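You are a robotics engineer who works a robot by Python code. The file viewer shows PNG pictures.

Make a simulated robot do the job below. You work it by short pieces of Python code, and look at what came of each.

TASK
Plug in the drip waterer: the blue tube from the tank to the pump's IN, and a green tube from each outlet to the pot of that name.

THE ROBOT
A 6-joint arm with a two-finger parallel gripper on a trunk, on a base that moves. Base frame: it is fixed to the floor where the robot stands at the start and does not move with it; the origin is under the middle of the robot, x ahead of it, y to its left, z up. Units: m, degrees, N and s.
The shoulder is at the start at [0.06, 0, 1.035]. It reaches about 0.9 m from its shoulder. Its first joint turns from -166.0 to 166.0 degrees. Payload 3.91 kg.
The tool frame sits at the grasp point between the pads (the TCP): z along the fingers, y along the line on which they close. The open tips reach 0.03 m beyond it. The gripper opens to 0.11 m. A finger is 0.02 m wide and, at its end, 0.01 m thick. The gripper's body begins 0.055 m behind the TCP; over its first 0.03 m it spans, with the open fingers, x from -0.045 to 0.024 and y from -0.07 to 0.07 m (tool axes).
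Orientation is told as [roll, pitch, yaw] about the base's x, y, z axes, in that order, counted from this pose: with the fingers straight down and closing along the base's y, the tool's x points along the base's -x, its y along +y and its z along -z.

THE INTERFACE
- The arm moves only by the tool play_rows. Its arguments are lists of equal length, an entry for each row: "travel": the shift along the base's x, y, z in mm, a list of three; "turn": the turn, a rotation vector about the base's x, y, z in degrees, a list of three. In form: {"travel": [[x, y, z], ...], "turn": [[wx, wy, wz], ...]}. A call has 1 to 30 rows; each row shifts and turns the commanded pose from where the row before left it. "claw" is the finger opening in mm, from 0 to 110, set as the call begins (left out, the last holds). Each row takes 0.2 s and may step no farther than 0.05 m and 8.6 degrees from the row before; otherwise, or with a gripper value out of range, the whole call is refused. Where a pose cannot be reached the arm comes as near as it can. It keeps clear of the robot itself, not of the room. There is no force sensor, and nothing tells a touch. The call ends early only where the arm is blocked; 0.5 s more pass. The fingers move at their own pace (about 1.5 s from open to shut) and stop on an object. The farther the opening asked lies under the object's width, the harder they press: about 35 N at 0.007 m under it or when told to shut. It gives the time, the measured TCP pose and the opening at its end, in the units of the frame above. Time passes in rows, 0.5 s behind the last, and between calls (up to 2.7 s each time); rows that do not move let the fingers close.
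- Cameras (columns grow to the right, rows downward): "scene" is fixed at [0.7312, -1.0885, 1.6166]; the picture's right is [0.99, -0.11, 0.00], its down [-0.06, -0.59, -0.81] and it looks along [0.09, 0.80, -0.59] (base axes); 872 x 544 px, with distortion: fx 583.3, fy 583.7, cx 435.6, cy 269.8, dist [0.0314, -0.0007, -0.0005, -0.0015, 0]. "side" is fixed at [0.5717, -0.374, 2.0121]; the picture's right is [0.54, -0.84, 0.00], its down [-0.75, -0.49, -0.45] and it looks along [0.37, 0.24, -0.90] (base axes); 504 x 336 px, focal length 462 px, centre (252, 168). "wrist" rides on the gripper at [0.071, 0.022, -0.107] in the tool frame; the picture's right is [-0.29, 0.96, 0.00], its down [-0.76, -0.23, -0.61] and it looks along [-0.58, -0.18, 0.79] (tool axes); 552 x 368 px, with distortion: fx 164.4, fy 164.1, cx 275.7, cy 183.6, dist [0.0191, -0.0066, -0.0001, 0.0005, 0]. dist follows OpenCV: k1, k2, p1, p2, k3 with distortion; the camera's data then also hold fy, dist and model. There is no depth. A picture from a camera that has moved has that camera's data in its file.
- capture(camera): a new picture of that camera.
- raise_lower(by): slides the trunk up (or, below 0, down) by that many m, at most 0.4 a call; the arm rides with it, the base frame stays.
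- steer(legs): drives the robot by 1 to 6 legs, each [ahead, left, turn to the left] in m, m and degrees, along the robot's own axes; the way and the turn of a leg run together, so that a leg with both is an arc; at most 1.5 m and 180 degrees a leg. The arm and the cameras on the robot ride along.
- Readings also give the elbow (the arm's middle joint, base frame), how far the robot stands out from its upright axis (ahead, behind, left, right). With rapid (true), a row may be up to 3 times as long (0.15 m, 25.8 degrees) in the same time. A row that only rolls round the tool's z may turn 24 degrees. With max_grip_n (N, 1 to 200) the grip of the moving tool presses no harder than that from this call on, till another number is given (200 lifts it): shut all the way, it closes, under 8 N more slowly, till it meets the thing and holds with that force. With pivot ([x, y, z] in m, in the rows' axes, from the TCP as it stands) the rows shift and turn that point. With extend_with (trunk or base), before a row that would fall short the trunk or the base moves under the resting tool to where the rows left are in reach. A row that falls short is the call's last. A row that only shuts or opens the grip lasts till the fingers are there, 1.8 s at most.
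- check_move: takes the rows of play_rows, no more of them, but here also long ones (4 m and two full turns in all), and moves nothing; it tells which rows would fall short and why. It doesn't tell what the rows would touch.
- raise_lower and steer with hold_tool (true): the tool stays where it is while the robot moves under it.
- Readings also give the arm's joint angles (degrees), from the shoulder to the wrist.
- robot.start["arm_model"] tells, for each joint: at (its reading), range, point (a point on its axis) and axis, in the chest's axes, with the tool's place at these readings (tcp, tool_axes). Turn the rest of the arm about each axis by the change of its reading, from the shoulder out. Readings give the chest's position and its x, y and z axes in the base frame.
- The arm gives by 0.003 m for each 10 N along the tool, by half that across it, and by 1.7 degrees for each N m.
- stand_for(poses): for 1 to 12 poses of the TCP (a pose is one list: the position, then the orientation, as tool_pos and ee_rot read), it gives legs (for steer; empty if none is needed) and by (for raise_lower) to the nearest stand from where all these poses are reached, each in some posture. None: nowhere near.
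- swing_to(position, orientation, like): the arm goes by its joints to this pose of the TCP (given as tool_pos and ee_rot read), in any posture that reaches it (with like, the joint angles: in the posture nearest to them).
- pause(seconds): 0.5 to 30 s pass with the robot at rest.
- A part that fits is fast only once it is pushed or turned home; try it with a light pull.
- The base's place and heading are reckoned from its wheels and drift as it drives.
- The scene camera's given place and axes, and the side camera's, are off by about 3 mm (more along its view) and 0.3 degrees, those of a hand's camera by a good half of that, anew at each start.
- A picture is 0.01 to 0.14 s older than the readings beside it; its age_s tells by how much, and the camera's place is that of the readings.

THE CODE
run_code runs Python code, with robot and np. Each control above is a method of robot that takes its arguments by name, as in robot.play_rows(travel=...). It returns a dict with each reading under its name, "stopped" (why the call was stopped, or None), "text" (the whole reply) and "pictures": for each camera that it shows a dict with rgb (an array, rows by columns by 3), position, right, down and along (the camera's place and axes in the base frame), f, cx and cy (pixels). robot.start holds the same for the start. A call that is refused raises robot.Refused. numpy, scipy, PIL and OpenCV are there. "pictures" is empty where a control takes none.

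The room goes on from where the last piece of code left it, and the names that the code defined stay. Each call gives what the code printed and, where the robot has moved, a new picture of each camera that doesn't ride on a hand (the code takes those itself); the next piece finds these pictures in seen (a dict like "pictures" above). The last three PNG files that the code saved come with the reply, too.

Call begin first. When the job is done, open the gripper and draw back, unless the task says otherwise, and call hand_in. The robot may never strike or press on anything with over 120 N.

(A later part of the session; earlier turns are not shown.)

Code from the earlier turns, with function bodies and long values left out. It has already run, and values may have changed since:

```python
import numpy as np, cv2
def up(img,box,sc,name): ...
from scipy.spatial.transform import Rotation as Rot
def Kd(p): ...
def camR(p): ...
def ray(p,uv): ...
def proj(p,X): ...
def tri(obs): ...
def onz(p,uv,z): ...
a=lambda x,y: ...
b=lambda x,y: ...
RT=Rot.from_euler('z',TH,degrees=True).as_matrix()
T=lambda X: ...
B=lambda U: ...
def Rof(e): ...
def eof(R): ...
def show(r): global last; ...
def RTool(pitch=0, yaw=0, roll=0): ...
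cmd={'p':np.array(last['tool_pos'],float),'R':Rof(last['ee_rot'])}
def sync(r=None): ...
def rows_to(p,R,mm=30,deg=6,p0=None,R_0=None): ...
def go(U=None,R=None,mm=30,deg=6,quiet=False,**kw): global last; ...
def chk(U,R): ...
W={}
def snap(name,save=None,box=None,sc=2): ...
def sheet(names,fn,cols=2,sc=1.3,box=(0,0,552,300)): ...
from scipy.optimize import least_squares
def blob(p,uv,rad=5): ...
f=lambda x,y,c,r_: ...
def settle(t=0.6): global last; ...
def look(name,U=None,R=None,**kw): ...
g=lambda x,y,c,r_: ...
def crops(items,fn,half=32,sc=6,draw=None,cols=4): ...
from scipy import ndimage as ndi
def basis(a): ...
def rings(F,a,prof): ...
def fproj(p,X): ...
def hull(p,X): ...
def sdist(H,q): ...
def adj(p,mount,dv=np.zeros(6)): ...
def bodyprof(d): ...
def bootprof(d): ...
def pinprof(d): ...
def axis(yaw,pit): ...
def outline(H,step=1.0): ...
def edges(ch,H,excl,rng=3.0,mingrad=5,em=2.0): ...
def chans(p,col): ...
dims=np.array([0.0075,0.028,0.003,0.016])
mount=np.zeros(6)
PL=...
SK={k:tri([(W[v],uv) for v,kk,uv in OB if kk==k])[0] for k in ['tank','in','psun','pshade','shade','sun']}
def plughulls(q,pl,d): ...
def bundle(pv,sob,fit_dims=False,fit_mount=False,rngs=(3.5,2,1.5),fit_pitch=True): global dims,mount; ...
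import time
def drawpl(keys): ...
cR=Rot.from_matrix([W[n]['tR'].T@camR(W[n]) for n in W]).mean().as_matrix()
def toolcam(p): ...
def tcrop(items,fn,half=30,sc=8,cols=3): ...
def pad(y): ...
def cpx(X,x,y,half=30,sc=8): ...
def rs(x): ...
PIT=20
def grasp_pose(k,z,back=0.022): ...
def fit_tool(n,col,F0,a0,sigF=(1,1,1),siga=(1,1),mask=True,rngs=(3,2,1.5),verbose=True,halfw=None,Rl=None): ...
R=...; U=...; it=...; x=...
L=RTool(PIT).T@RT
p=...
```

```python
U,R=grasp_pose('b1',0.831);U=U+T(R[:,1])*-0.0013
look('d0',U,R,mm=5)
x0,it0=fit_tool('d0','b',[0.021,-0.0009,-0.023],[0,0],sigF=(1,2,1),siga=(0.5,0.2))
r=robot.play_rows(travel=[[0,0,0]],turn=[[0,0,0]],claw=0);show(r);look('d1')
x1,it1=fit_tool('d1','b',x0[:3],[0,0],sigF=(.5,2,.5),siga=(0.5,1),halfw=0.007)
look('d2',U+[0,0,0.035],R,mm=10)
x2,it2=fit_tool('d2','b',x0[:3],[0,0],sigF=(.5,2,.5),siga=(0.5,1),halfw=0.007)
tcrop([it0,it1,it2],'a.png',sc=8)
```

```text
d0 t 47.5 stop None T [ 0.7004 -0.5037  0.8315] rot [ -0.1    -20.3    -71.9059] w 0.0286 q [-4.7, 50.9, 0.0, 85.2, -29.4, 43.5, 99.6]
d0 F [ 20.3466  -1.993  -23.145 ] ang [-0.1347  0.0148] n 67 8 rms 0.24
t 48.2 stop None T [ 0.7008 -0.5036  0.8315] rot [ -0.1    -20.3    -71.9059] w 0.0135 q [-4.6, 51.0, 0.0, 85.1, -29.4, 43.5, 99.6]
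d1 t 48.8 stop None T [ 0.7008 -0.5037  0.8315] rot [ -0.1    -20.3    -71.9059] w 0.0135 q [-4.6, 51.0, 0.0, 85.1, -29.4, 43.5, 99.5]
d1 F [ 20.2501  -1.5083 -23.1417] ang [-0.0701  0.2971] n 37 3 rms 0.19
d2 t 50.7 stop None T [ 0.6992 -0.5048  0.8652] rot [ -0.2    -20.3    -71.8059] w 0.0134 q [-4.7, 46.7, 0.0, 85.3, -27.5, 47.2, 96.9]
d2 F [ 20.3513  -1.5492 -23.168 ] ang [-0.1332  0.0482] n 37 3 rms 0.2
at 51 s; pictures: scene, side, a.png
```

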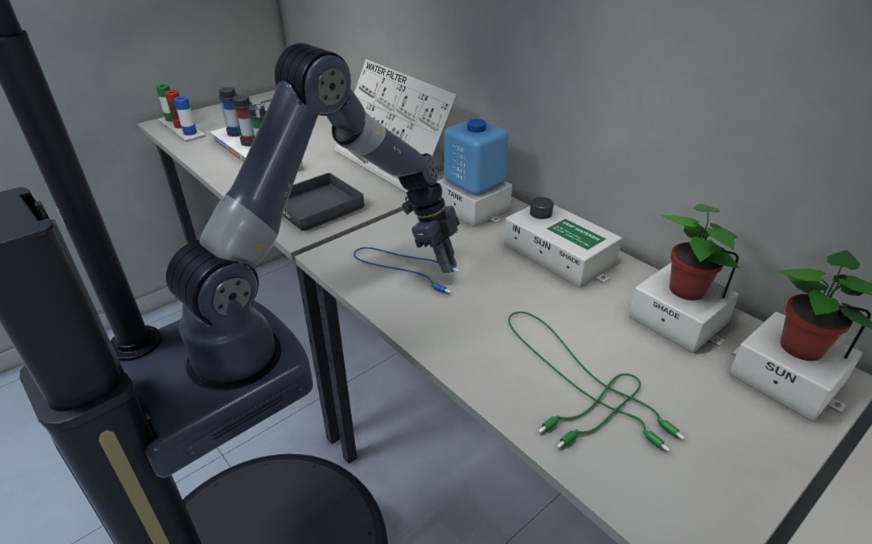

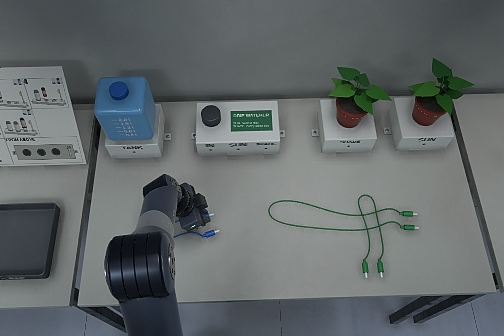

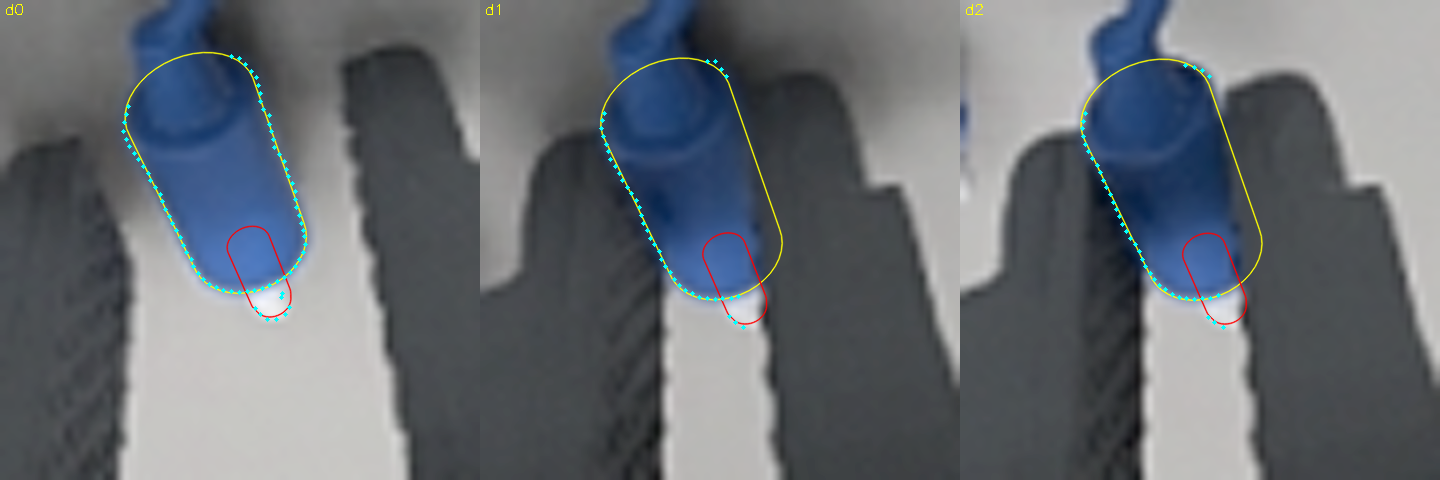

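```python
HF=x2[:3].copy()   # body front in level frame
YAWN=0.47
def ins_pose(k,gap,dy=0,dz=0,yaw=None,pit=0):
    yaw=YAWN if yaw is None else yaw
    Rl=Rot.from_euler('yz',[-pit,yaw],degrees=True).as_matrix()
    Rn=Rot.from_euler('z',yaw,degrees=True).as_matrix()
    tip=T(SK[k])+Rn@np.array([-gap,dy,dz])
    return tip-Rl@(HF+[dims[3],0,0]),RTool(PIT+pit,yaw)
go([0.74,-0.46,0.885],RTool(PIT,-45),mm=20,deg=5)
U,R=ins_pose('tank',0.06,0.006,0.01);go(U,R,mm=20,deg=5)
U,R=ins_pose('tank',0.025,0.006,0);look('i0',U,R,mm=10)
def skdraw(k):
    def d(n,p):
        q=adj(p,mount);return [(fproj(q,rings(SK[k],axis(np.radians(YAWN),0),[(0,0.0035)])),(0,255,0))]
    return d
crops([('i0',SK['tank'])],'a.png',half=60,sc=8,draw=skdraw('tank'))
```

```text
t 52.3 stop None T [ 0.7408 -0.4617  0.8843] rot [  0.1    -20.     -44.8059] w 0.0134 q [-7.5, 46.5, 0.0, 81.3, -24.1, 42.6, 70.6]
   err mm [ 0.794  -1.6762 -0.7   ] deg [ 0.0666 -0.0663  0.2283]
t 54.8 stop None T [ 0.8118 -0.2971  0.8744] rot [  0.3    -20.3      0.2941] w 0.0135 q [-18.0, 57.1, 0.0, 62.4, -9.6, 41.6, 25.4]
   err mm [0.9944 0.676  0.992 ] deg [ 0.2836 -0.2981 -0.0725]
i0 t 56.6 stop None T [ 0.8469 -0.2962  0.8634] rot [  0.1    -20.2      0.2941] w 0.0134 q [-17.0, 62.7, 0.0, 52.8, -8.6, 45.4, 23.2]
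at 57 s; pictures: scene, side, a.png
```

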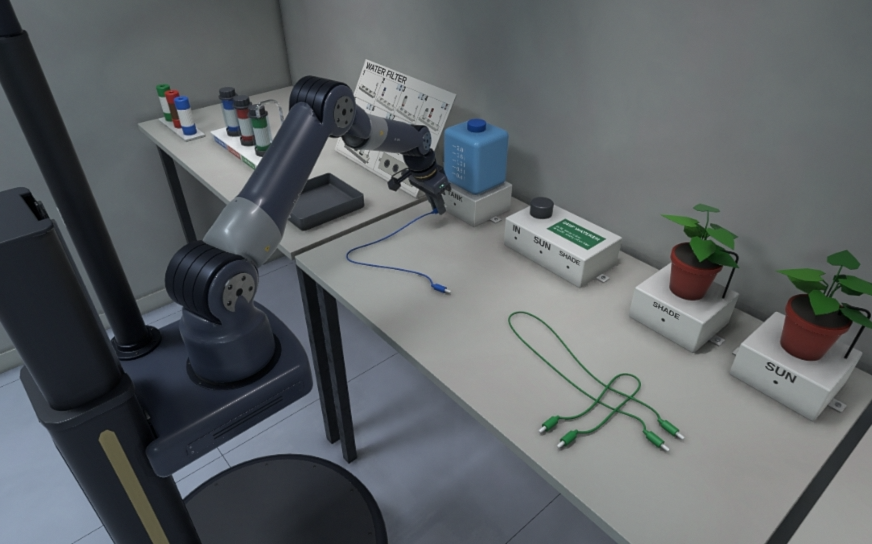

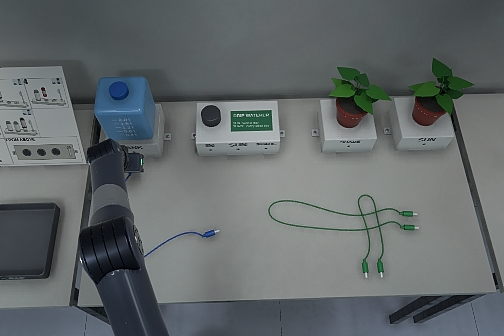

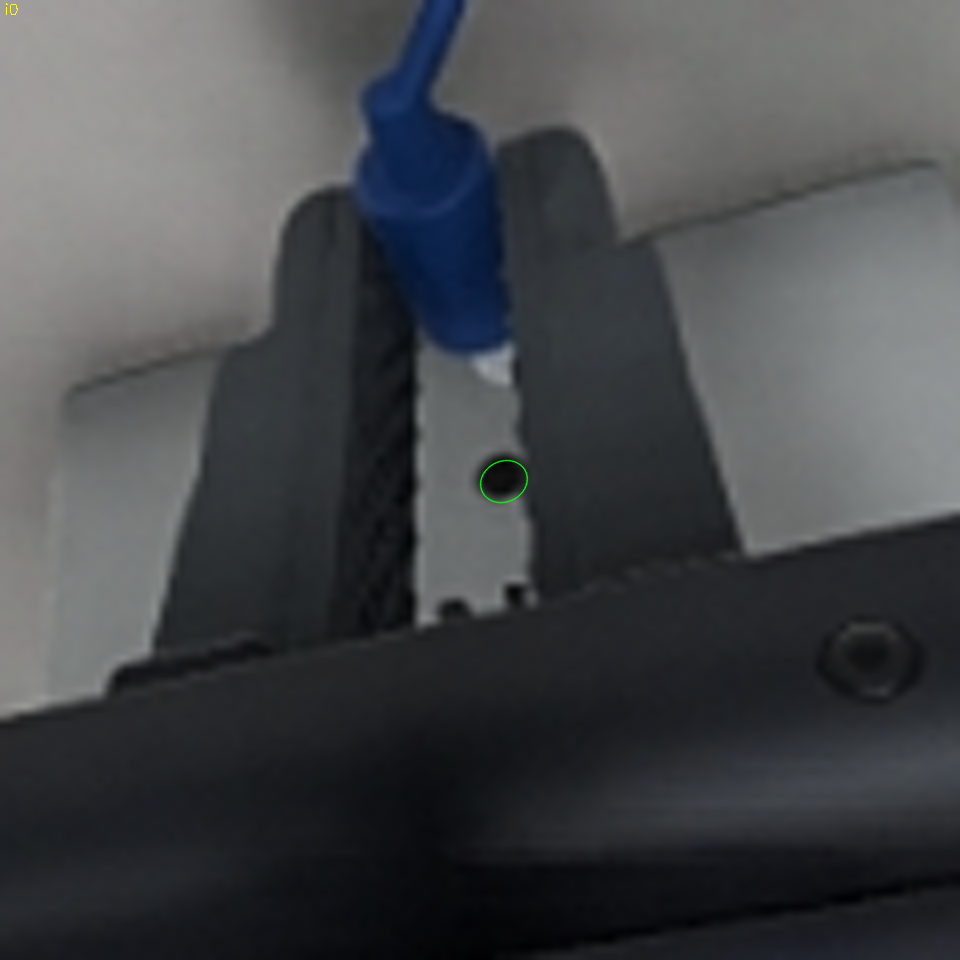

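```python
def fit_hole(n,k,halfw=0.0067,occl=True):
    p=W[n];q=toolcam(p);L=RTool(PIT).T@RT
    qa=adj(p,mount)
    X1=L.T@(p['tR'].T@(SK[k]-p['tp']))
    X2=L.T@(q['position']+q['R']@(qa['R'].T@(SK[k]-qa['position'])))
    X3=L.T@(cmd['R'].T@(SK[k]-cmd['p']))
    X=(X1+X2+X3)/3;Xp=X.copy()
    a=np.array([1.,0,0]);ex=[]
    if occl:
        ex=[hull(q,np.array([[xx,yy-0.0012,zz] for xx in(-.0095,.0095) for yy in(halfw,halfw+.01) for zz in(-.04,.0268)])),hull(q,rings(HF,a,pinprof(dims))@L.T),hull(q,rings(HF,a,bodyprof(dims))@L.T)]
    ch=-p['rgb'].astype(float).mean(2)
    H=lambda X:hull(q,rings(X,a,[(0,0.0035)])@L.T)
    for rng in(2.5,1.5,1.2):
        qq,nn=outline(H(X),0.5)
        e=edges(ch,H(X),ex,rng,mingrad=12,em=1.3)
        if len(e)<3: print('few edges');break
        so=least_squares(lambda z:np.r_[sdist(H(np.r_[Xp[0],z]),e)/0.3,(z-Xp[1:])/0.002],X[1:],x_scale=1e-3,loss='soft_l1');X=np.r_[Xp[0],so.x]
    tip=HF+[dims[3],0,0]
    print(n,'hole-tip pred',(Xp-tip)*1000,'seen',(X-tip)*1000,'n',len(e))
    polys=[(H(X),(0,255,0)),(hull(q,rings(HF,a,pinprof(dims))@L.T),(255,0,0)),(hull(q,rings(HF,a,bodyprof(dims))@L.T),(255,255,0))]+[(z[None],(0,255,255)) for z in e]
    return X-tip,(n,L@tip,polys)
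d0,it0=fit_hole('i0','tank')
U,R=ins_pose('tank',0.012,0.004,0);look('i1',U,R,mm=5);d1,it1=fit_hole('i1','tank')
U,R=ins_pose('tank',0.006,0.0,0);look('i2',U,R,mm=5);d2,it2=fit_hole('i2','tank')
tcrop([it0,it1,it2],'a.png',half=22,sc=11)
up(robot.capture(camera='scene')['pictures']['scene']['rgb'],(380,110,520,240),7,'b.png')
```

```text
i0 hole-tip pred [24.8324 -6.3997  0.2543] seen [24.8324 -6.2969  0.4757] n 9
i1 t 58.1 stop None T [ 0.859  -0.2994  0.8625] rot [  0.1    -20.2      0.2941] w 0.0134 q [-16.4, 64.4, 0.0, 49.3, -8.0, 47.2, 22.1]
i1 hole-tip pred [12.4165 -4.0255  0.5623] seen [12.4165 -3.7613  0.2619] n 10
i2 t 59.5 stop None T [ 0.8643 -0.3032  0.8635] rot [  0.1    -20.2      0.2941] w 0.0134 q [-15.8, 65.2, 0.0, 47.7, -7.7, 47.9, 21.3]
i2 hole-tip pred [ 6.224   0.0817 -0.2114] seen [ 6.224   0.192  -0.2281] n 3
at 60 s; pictures: scene, side, a.png, b.png
```

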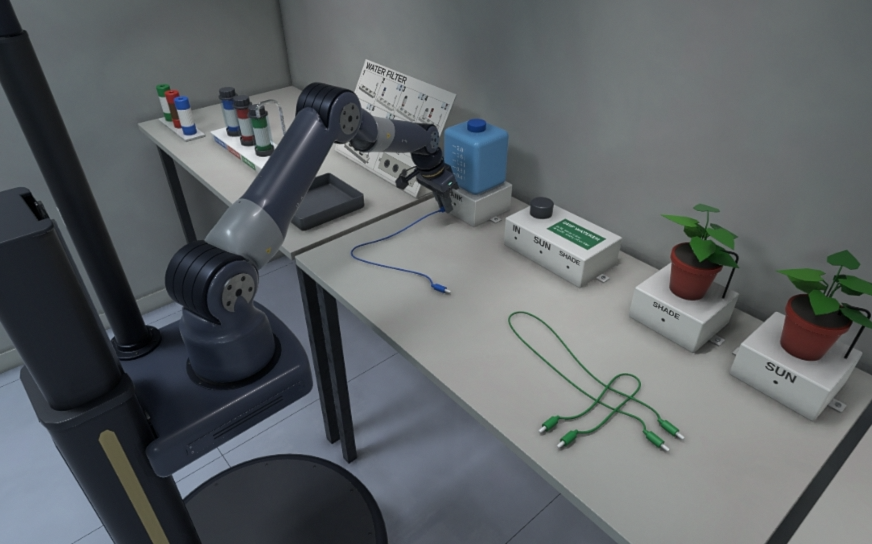

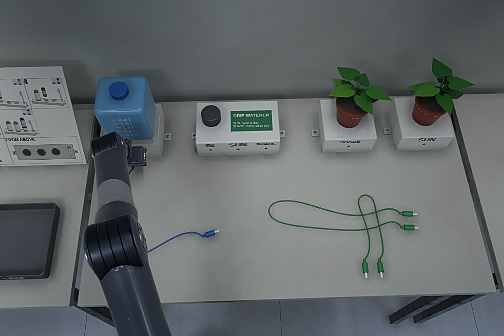

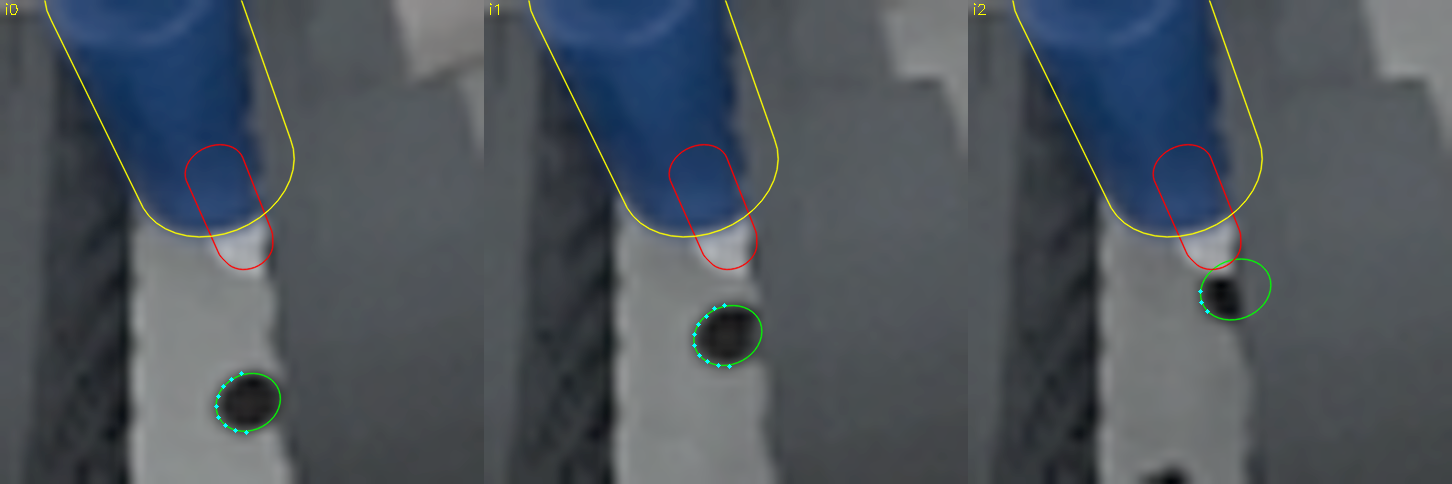

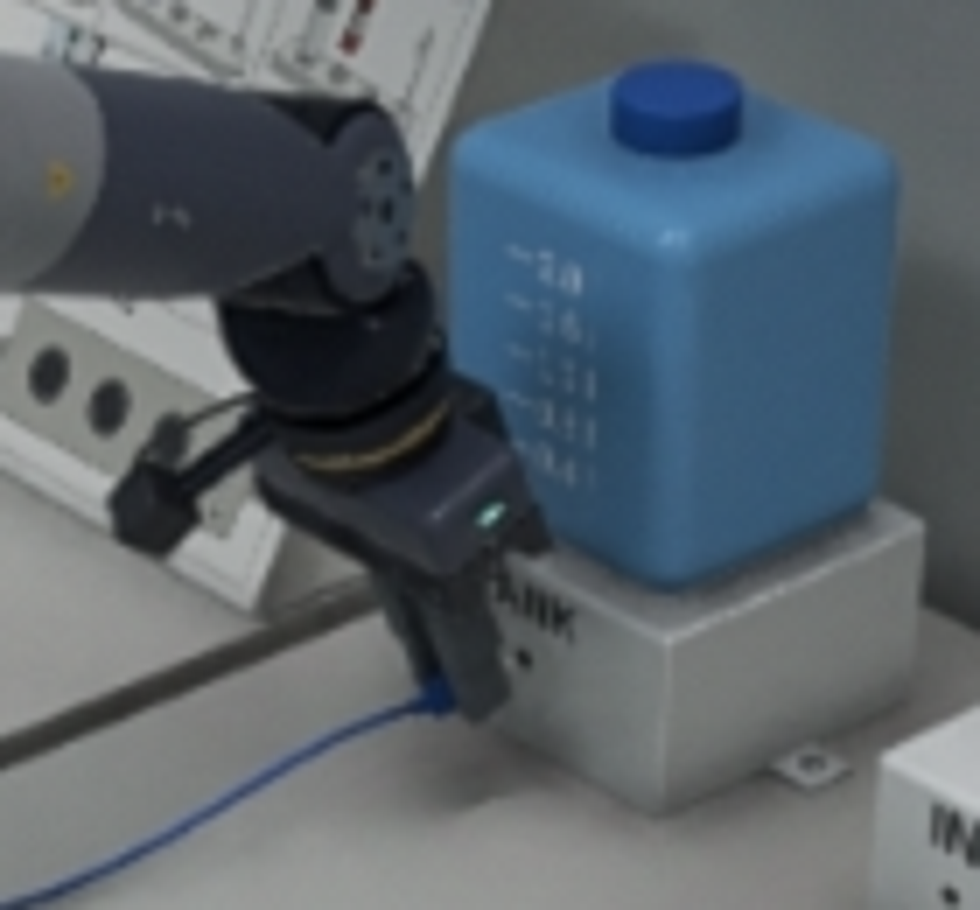

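```python
def push(k,gaps,col,dy=0,dz=0,pre='p',mm=3):
    its=[]
    for gp in gaps:
        U,R=ins_pose(k,gp/1000,dy,dz);n='%s%g'%(pre,gp);go(U,R,mm=mm,quiet=True);r=settle(0.5);snap(n)
        e=(T(r['tool_pos'])-U)*1000;w=T(Rot.from_matrix(Rof(r['ee_rot'])@R.T).as_rotvec(degrees=True))
        qa=adj(W[n],mount);ec=T(qa['position']-(B(U)+R@toolcam(W[n])['position']))*1000
        print('gap',gp,'lag',e.round(1),'cam',ec.round(1),'rot',w.round(2),'w',r['gripper_width'],'q',r['joint angles'])
        x,it=fit_tool(n,col,HF,[0,0],sigF=(2,2,.3),siga=(0.5,1),halfw=0.007);its.append(it)
        if abs(e[0])>4.5 or abs(x[0]-HF[0])>0.0015: print('halt');break
    return its
its=push('tank',[1,-4,-8],'b');tcrop(its,'a.png',half=30,sc=8)
```

```text
gap 1 lag [-0.1  0.3 -1.2] cam [-0.4 -1.4 -1. ] rot [ 0.1  -0.2  -0.14] w 0.0134 q [-15.7, 66.1, 0.0, 45.8, -7.6, 48.8, 21.0]
p1 F [ 20.2533  -1.3864 -23.1698] ang [0.0725 0.0603] n 37 3 rms 0.18
gap -4 lag [0.2 0.7 0.5] cam [-1.7 -0.3 -0.4] rot [ 0.19 -0.3  -0.11] w 0.0134 q [-15.6, 66.7, 0.0, 44.4, -7.4, 49.5, 20.7]
p-4 F [ 20.1081  -1.3565 -23.1542] ang [ 0.0151 -0.2404] n 37 3 rms 0.13
gap -8 lag [-0.8  0.7  1.1] cam [-1.1  0.6  0.3] rot [ 0.09 -0.1  -0.14] w 0.0134 q [-15.5, 67.4, 0.0, 42.9, -7.2, 50.5, 20.4]
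p-8 F [ 20.2258  -1.3643 -23.1305] ang [ 0.0265 -0.0046] n 37 0 rms 0.12
at 63 s; pictures: scene, side, a.png
```

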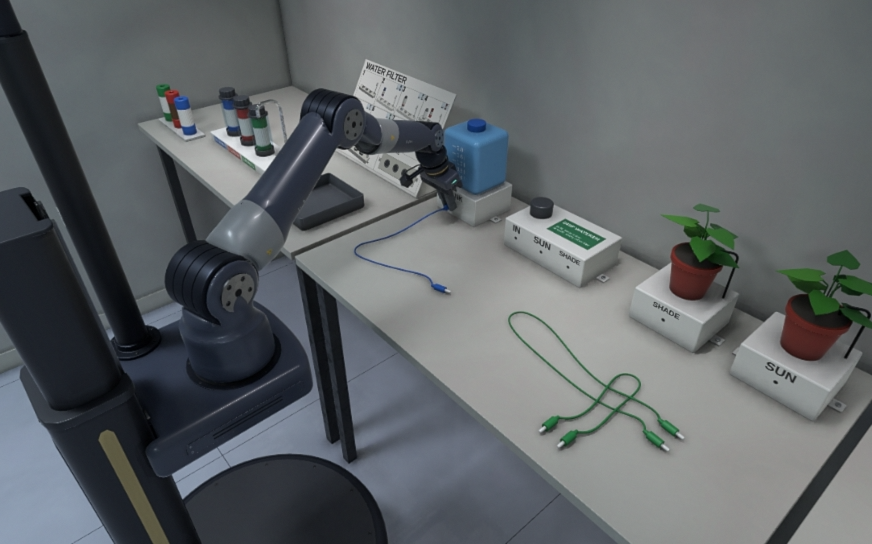

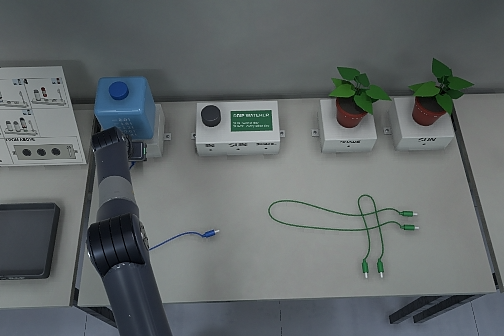

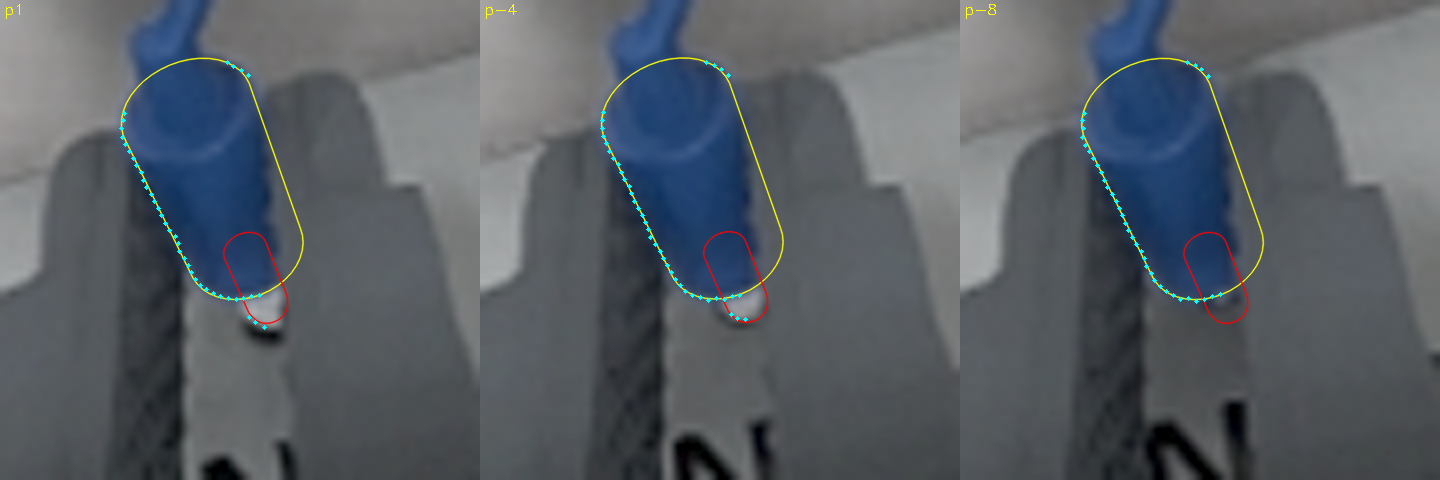

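```python
its=push('tank',[-11,-13,-15,-17],'b');tcrop(its,'a.png',half=30,sc=6,cols=4)
up(robot.capture(camera='scene')['pictures']['scene']['rgb'],(400,140,500,230),9,'b.png')
```

```text
gap -11 lag [-2.7 -0.1  2.1] cam [-2.3  0.4  0.1] rot [-0.    0.1  -0.38] w 0.0134 q [-15.5, 67.8, 0.0, 42.0, -7.1, 51.2, 20.3]
p-11 F [ 20.2114  -1.328  -23.1184] ang [0.073  0.0411] n 37 0 rms 0.14
gap -13 lag [-3.  -0.4  1.4] cam [-3.7  1.8  0.6] rot [-0.    0.3  -0.18] w 0.0134 q [-15.4, 68.2, 0.0, 41.3, -7.1, 51.8, 20.2]
p-13 F [ 20.1322  -1.3767 -23.15  ] ang [ 0.0377 -0.0558] n 37 0 rms 0.13
gap -15 lag [-4.7  0.3  1.6] cam [-2.5  0.2  1.3] rot [-0.    0.3  -0.28] w 0.0134 q [-15.4, 68.5, 0.0, 40.6, -7.0, 52.1, 20.1]
p-15 F [ 20.2165  -1.3792 -23.1491] ang [ 0.0666 -0.1094] n 37 0 rms 0.13
halt
at 66 s; pictures: scene, side, a.png, b.png
```

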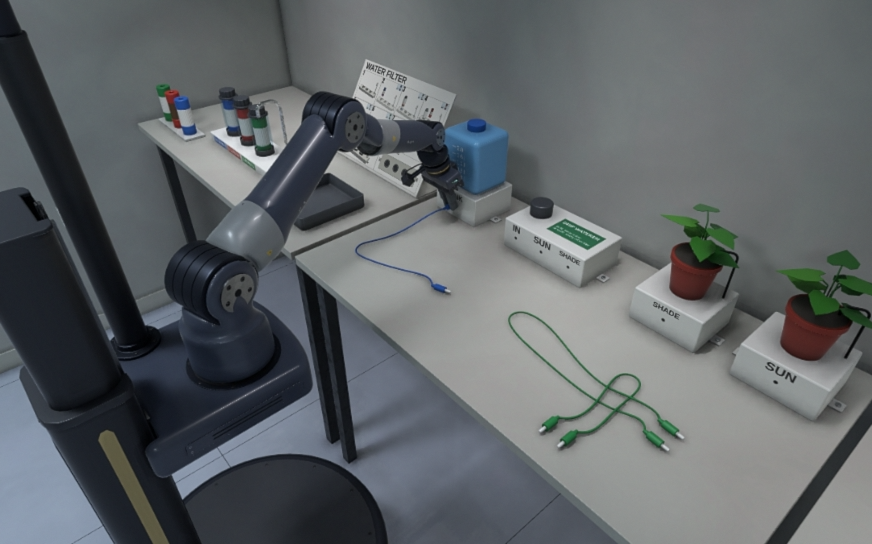

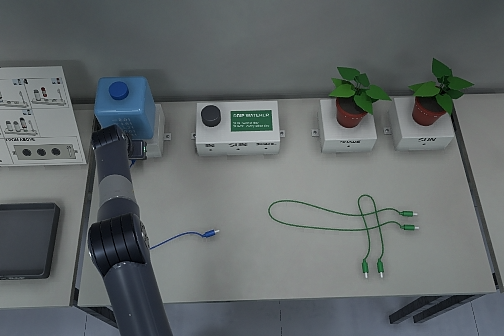

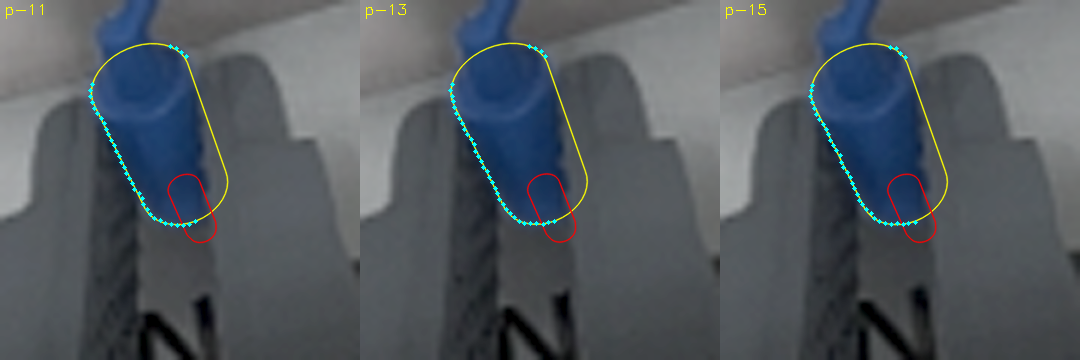

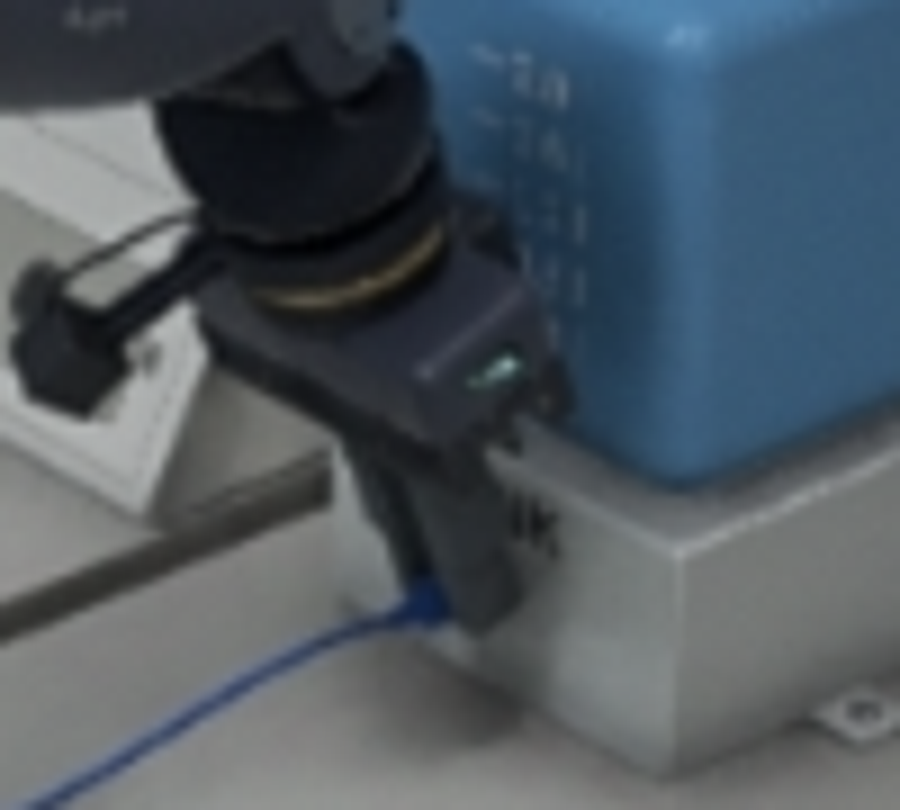

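```python
def track(n0,n1,box):
    x0,y0,x1,y1=box;g0=W[n0]['rgb'].astype(np.float32).mean(2);g1=W[n1]['rgb'].astype(np.float32).mean(2)
    yy,xx=np.mgrid[y0:y1,x0:x1];t=g0[y0:y1,x0:x1];t=(t-t.mean())/t.std()
    def f(d):
        v=ndi.map_coordinates(g1[y0-20:y1+20,x0-20:x1+20],[yy-y0+20+d[1],xx-x0+20+d[0]],order=3);return ((v-v.mean())/v.std()-t).ravel()
    best=min(((f((dx,dy))**2).sum(),dx,dy) for dx in range(-3,4) for dy in range(-8,5))
    so=least_squares(f,[best[1]+.01,best[2]+.01],diff_step=None,x_scale=1);return so.x
q=toolcam(W['p-8']);c=fproj(q,L@(HF+[0.006,0,0.014]))[0];print(c,fproj(q,L@(HF+[0.005,0,0.014]))[0]-c)
up(W['p-8']['rgb'],(260,170,310,215),12,'b.png')
bx=(279,186,289,197)
for n in['p1','p-4','p-8','p-11','p-13','p-15']: print(n,track('p-8',n,bx) if n not in('p1',) else '')
def push(k,gaps,col,dy=0,dz=0,pre='p',mm=3,maxlag=7,ref=None,box=None):
    its=[]
    for gp in gaps:
        U,R=ins_pose(k,gp/1000,dy,dz);n='%s%g'%(pre,gp);go(U,R,mm=mm,quiet=True);r=settle(0.5);snap(n)
        e=(T(r['tool_pos'])-U)*1000;w=T(Rot.from_matrix(Rof(r['ee_rot'])@R.T).as_rotvec(degrees=True))
        qa=adj(W[n],mount);ec=T(qa['position']-(B(U)+R@toolcam(W[n])['position']))*1000
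        x,it=fit_tool(n,col,HF,[0,0],sigF=(2,2,.3),siga=(0.5,1),halfw=0.007,verbose=False);its.append(it)
        print('gap',gp,'lag',e.round(1),'cam',ec.round(1),'rot',w.round(2),'w',r['gripper_width'],'q',r['joint angles'],'slip',((x[:3]-HF)*1000).round(1),np.degrees(x[3:]).round(1),track(ref,n,box).round(2) if ref else '')
        if abs(e[0])>maxlag or abs(x[0]-HF[0])>0.0015: print('halt');break
    return its
its=push('tank',[-17,-18.5,-20],'b',ref='p-8',box=bx);tcrop(its,'a.png',half=30,sc=6,cols=4)
```

```text
[284.2946 183.0107] [-0.2424 -0.5382]
p1 
p-4 [0.8824 1.8922]
p-8 [-0. -0.]
p-11 [-0.3597 -0.6441]
p-13 [-0.652  -1.2052]
p-15 [-1.1518 -2.2893]
gap -17 lag [-3.   0.2  2. ] cam [-2.1  0.9  0.9] rot [-0.    0.3  -0.28] w 0.0134 q [-15.3, 69.0, 0.0, 39.7, -6.9, 52.6, 20.0] slip [-0.1  0.1  0. ] [-0.   0.1] [-1.73 -3.41]
gap -18.5 lag [-4.2  0.1  2.1] cam [-3.1  0.9  1.2] rot [-0.1   0.5  -0.21] w 0.0134 q [-15.3, 69.1, 0.0, 39.3, -6.9, 52.9, 19.9] slip [-0.   0.2  0. ] [ 0.1 -0.2] [-1.77 -3.54]
gap -20 lag [-5.5  0.1  2.2] cam [-5.6  0.6  2.3] rot [-0.1   0.8  -0.31] w 0.0134 q [-15.3, 69.3, 0.0, 38.9, -6.8, 53.4, 19.7] slip [-0.1  0.2  0. ] [-0.  -0.1] [-1.82 -3.61]
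at 69 s; pictures: scene, side, b.png, a.png
```

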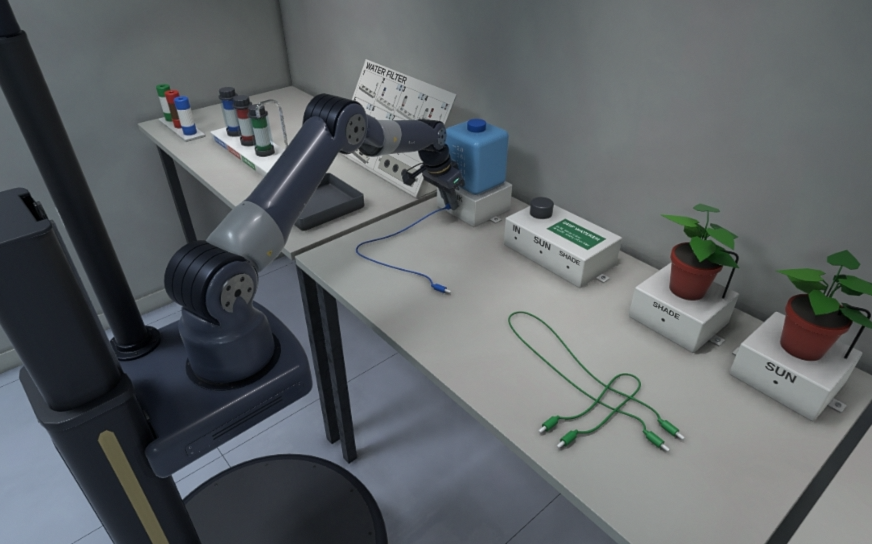

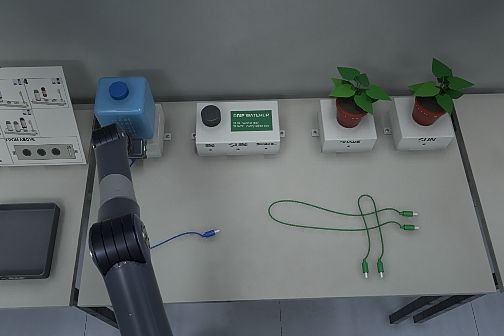

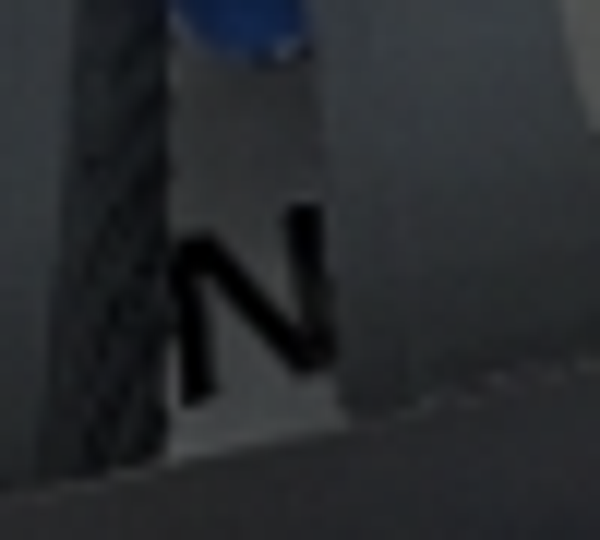

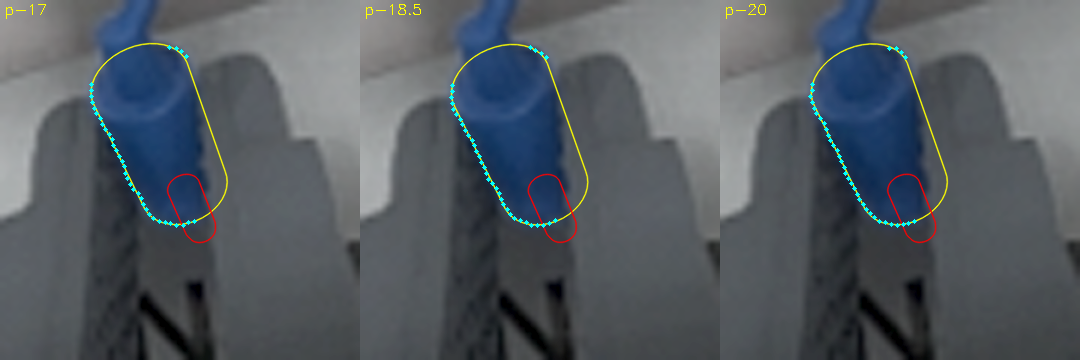

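```python
its=push('tank',[-15,-13.5,-12.5],'b',ref='p-8',box=bx,pre='q')
```

```text
gap -15 lag [-0.9  0.1  1.9] cam [-0.2 -1.1  0.9] rot [ 0.09  0.   -0.14] w 0.0134 q [-15.3, 68.7, 0.0, 40.2, -6.9, 52.0, 19.9] slip [-0.1  0.2  0. ] [ 0.  -0.1] [-1.69 -3.45]
gap -13.5 lag [0.5 0.  1.8] cam [ 1.1 -1.9 -0.4] rot [ 0.19 -0.1  -0.21] w 0.0134 q [-15.3, 68.5, 0.0, 40.7, -7.0, 51.4, 20.0] slip [-0.2  0.2  0. ] [ 0. -0.] [-1.67 -3.4 ]
gap -12.5 lag [1.4 0.1 1.6] cam [ 0.4  0.1 -1.4] rot [ 0.19 -0.5  -0.11] w 0.0134 q [-15.4, 68.3, 0.0, 41.2, -7.2, 50.9, 20.2] slip [-0.2  0.2  0. ] [ 0.1 -0.2] [-1.62 -3.3 ]
at 72 s; pictures: scene, side
```

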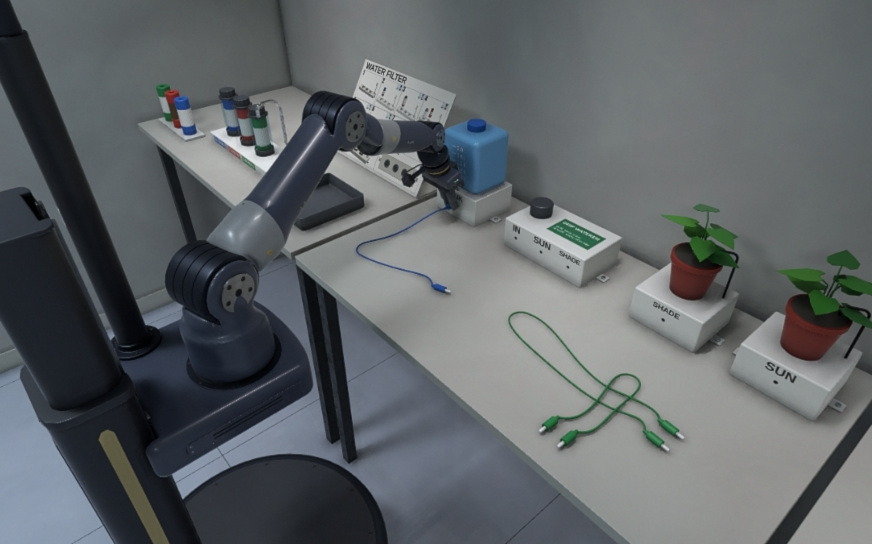

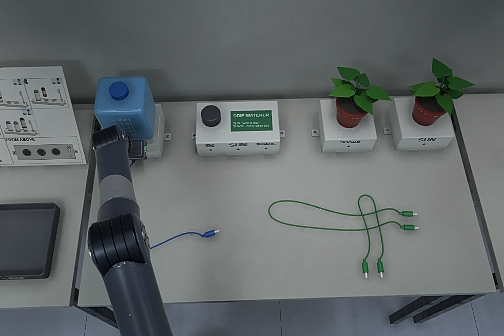

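```python
def release(k,dy=0,dz=0.001):
    U,R=ins_pose(k,-0.0175,dy,0);go(U,R,mm=3,quiet=True)
    U,R=ins_pose(k,-0.0142,dy,dz);go(U,R,mm=3,quiet=True)
    r=robot.play_rows(travel=[[0,0,0]],turn=[[0,0,0]],claw=30);show(r);settle(0.5);snap('rel')
    go(U+T(-R[:,2])*0.045+[-0.005,0,0],R,mm=10)
release('tank')
look('c1',[0.83,-0.29,0.91],RTool(25,0),claw=60)
look('c2',[0.845,-0.31,0.90],RTool(25,45))
sheet(['rel','c1','c2'],'a.png',cols=3,sc=4,box=(220,110,340,230))
up(robot.capture(camera='scene')['pictures']['scene']['rgb'],(400,140,500,230),9,'b.png')
```

```text
t 73.9 stop None T [ 0.8835 -0.3034  0.8656] rot [ -0.1    -19.9      0.2941] w 0.0303 q [-15.3, 68.6, 0.0, 40.3, -7.1, 52.2, 19.9]
t 75.8 stop None T [ 0.865  -0.3024  0.9079] rot [  0.     -19.9      0.3941] w 0.0302 q [-15.9, 61.9, 0.0, 46.1, -7.2, 53.0, 20.5]
   err mm [0.2633 0.8602 1.2058] deg [-0.0008  0.1    -0.0759]
c1 t 77.2 stop None T [ 0.8315 -0.29    0.9107] rot [  0.1    -24.9     -0.1059] w 0.0604 q [-18.6, 55.1, 0.0, 60.0, -12.5, 41.9, 27.9]
c2 t 79.7 stop None T [ 0.846  -0.3096  0.9008] rot [ -0.1    -25.1     45.1941] w 0.0604 q [-9.9, 58.5, 0.0, 55.4, 19.0, 46.2, -44.5]
at 80 s; pictures: scene, side, a.png, b.png
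```

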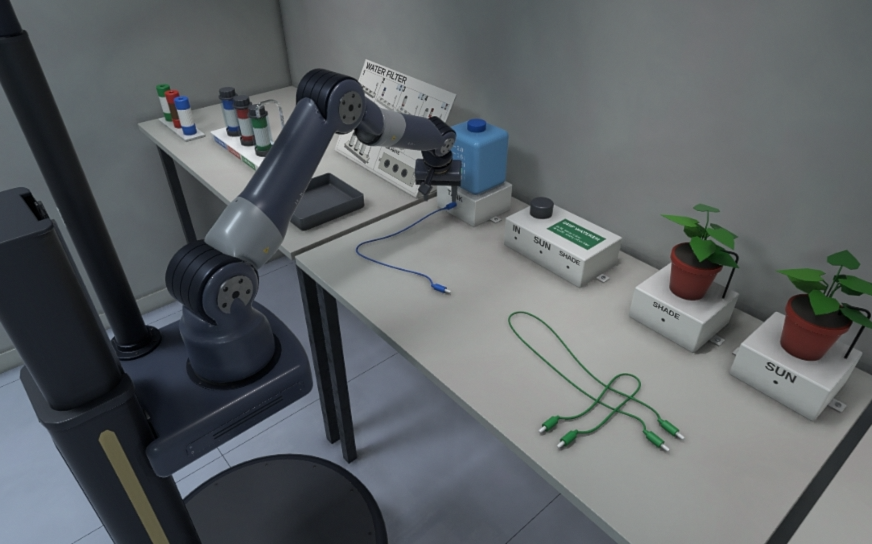

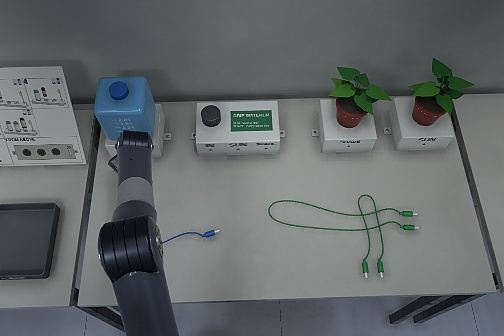

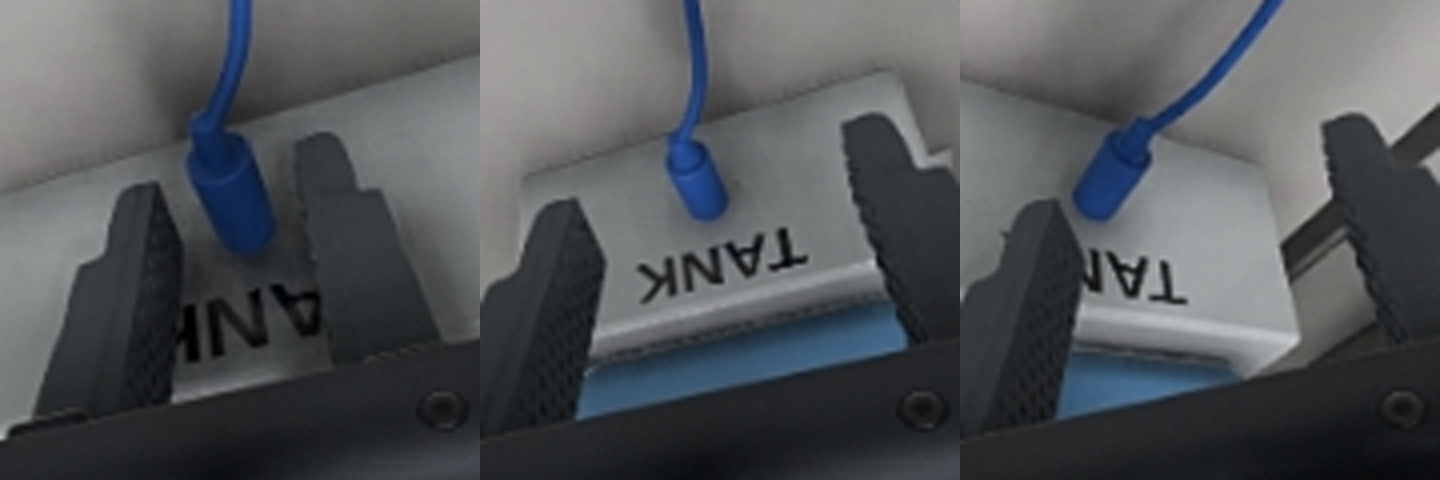

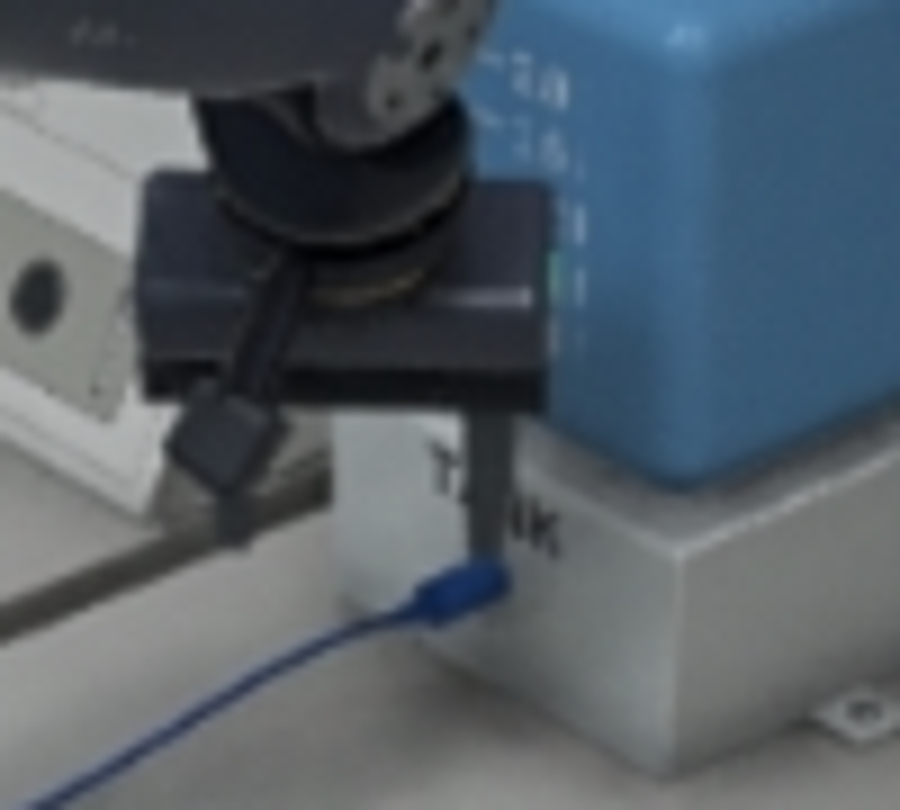

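```python
go([0.80,-0.32,0.91],RTool(25,45),mm=15)
look('e1',[0.70,-0.53,0.88],RTool(20,-20),claw=28)
look('e2',[0.68,-0.57,0.87],RTool(15,-72))
PL['bT']=np.r_[SK['tank'],np.radians(YAWN),0]
t0=time.time()
bundle([(v,'bT') for v in['rel','c1','c2']],[],rngs=(3,1.5))
print('seat gap mm',T(SK['tank']-PL['bT'][:3])*1000)
bundle([(v,'b2') for v in['e1','e2']],[],rngs=(4,3,1.5),fit_pitch=False);print(time.time()-t0)
crops([(n,PL['b2'][:3]) for n in['e1','e2']]+[(n,PL['bT'][:3]) for n in['rel','c1','c2']],'a.png',half=36,sc=4,draw=drawpl(['bT','b2']),cols=5)
```

```text
t 80.9 stop None T [ 0.8009 -0.3192  0.91  ] rot [ -0.1    -25.2     45.1941] w 0.0604 q [-9.9, 51.2, 0.0, 68.0, 20.9, 41.2, -47.1]
   err mm [0.9064 0.8447 0.    ] deg [ 0.0777 -0.2053  0.1517]
e1 t 84.3 stop None T [ 0.699  -0.5305  0.8809] rot [ -0.1    -20.1    -19.9059] w 0.0287 q [3.9, 40.1, 0.0, 94.9, -13.7, 26.4, 28.9]
e2 t 87.3 stop None T [ 0.6801 -0.5684  0.8702] rot [  0.     -15.2    -71.9059] w 0.0287 q [5.2, 44.0, 0.0, 88.4, -20.6, 43.8, 82.7]
rms edge 0.22 159 sock 0.0 dims [ 7.1431 25.3285  2.6752 14.1062] mount [-2.2576  0.6879 -0.0198] [0.0747 0.031  0.0578]
bT [ 0.9035 -0.3049  0.8411] [-0.0731  0.4638]
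seat gap mm [ 1.8346  0.3518 -0.8172]
rms edge 0.21 225 sock 0.0 dims [ 7.1431 25.3285  2.6752 14.1063] mount [-2.2576  0.6879 -0.0198] [0.0747 0.031  0.0578]
b2 [ 0.6699 -0.5376  0.8073] [-71.718   0.   ]
2.1863772869110107
code10:17: RuntimeWarning: invalid value encountered in cast
  else: cv2.polylines(im,[np.round(q*16).astype(np.int32)],True,col,1,cv2.LINE_AA,4)
at 87 s; pictures: scene, side, a.png
```

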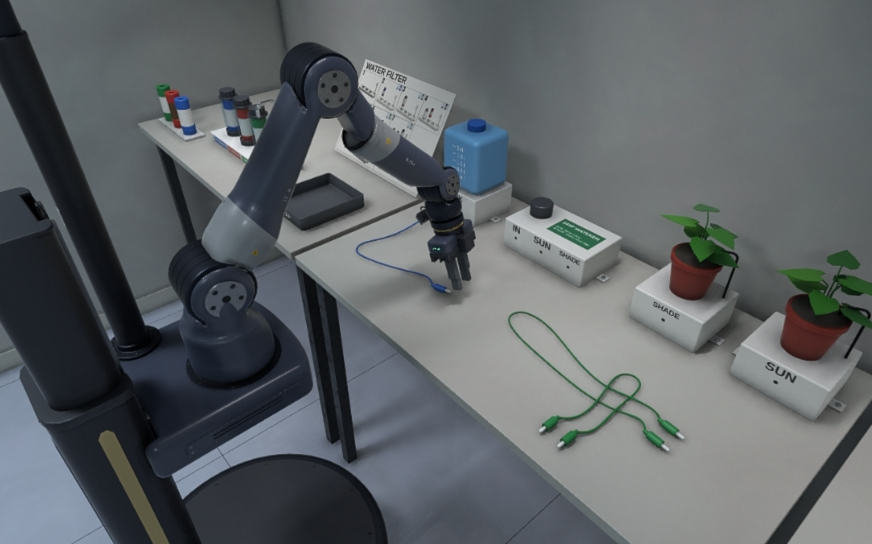

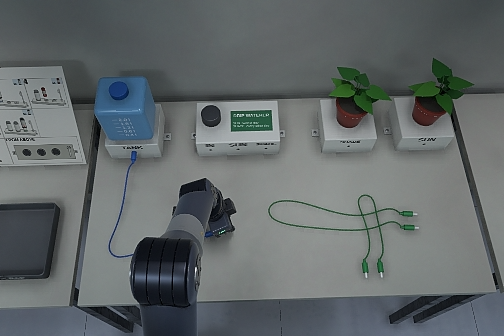

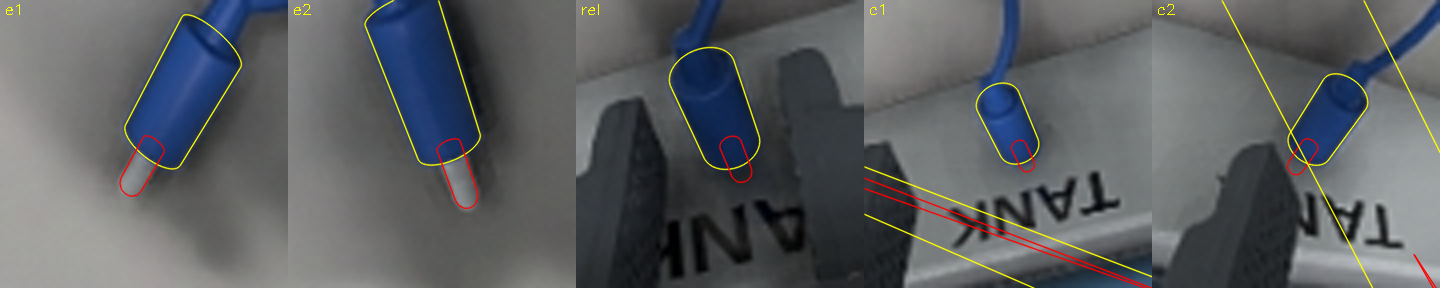

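```python
ZP=0.809
def approach(k,col,want=0.0225):
    U,R=grasp_pose(k,0.86,want);U=U+T(R[:,1])*0.0005;go(U,R,quiet=True,mm=20)
    U[2]=0.837;look('a0',U,R,mm=8)
    a=T(axis(PL[k][3],0));y=T(R[:,1])
    x,it=fit_tool('a0',col,[want,-0.0014,ZP-0.8375],[0,0],sigF=(3,3,0.3),siga=(1.5,0.3),rngs=(4,3,2,1.5))
    U=U+a*(x[0]-want)+y*(x[1]+0.0014);U[2]=0.831;look('a1',U,R,mm=4)
    x1,it1=fit_tool('a1',col,[want,-0.0014,ZP-0.8317],[0,0],sigF=(3,3,0.3),siga=(1.5,0.3))
    return U,R,x1,[it,it1]
def grip(U,R,x0,col,lift=0.035):
    global HF
    r=robot.play_rows(travel=[[0,0,0]],turn=[[0,0,0]],claw=0);look('d1')
    x1,it1=fit_tool('d1',col,x0[:3],[0,0],sigF=(1,2,.3),siga=(0.5,0.5),halfw=0.007)
    look('d2',U+[0,0,lift],R,mm=10)
    x2,it2=fit_tool('d2',col,x1[:3],[0,0],sigF=(.5,2,.5),siga=(0.5,1),halfw=0.007)
    HF=x2[:3].copy();return [it1,it2]
U,R,x0,its=approach('b2','b');tcrop(its,'a.png')
```

```text
a0 t 89.9 stop None T [ 0.6631 -0.5152  0.8378] rot [ -0.4    -20.2    -71.8059] w 0.0287 q [-3.8, 46.6, 0.0, 93.2, -31.4, 40.2, 101.4]
a0 F [ 21.1873  -1.6527 -28.5671] ang [-0.0742  0.0034] n 67 8 rms 0.18
a1 t 91.1 stop None T [ 0.6629 -0.5154  0.8322] rot [ -0.3    -20.2    -71.8059] w 0.0287 q [-3.9, 47.4, 0.0, 93.2, -31.9, 39.5, 102.2]
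a1 F [ 21.9934  -1.9414 -22.7316] ang [-0.2447 -0.013 ] n 66 8 rms 0.22
at 91 s; pictures: scene, side, a.png
```

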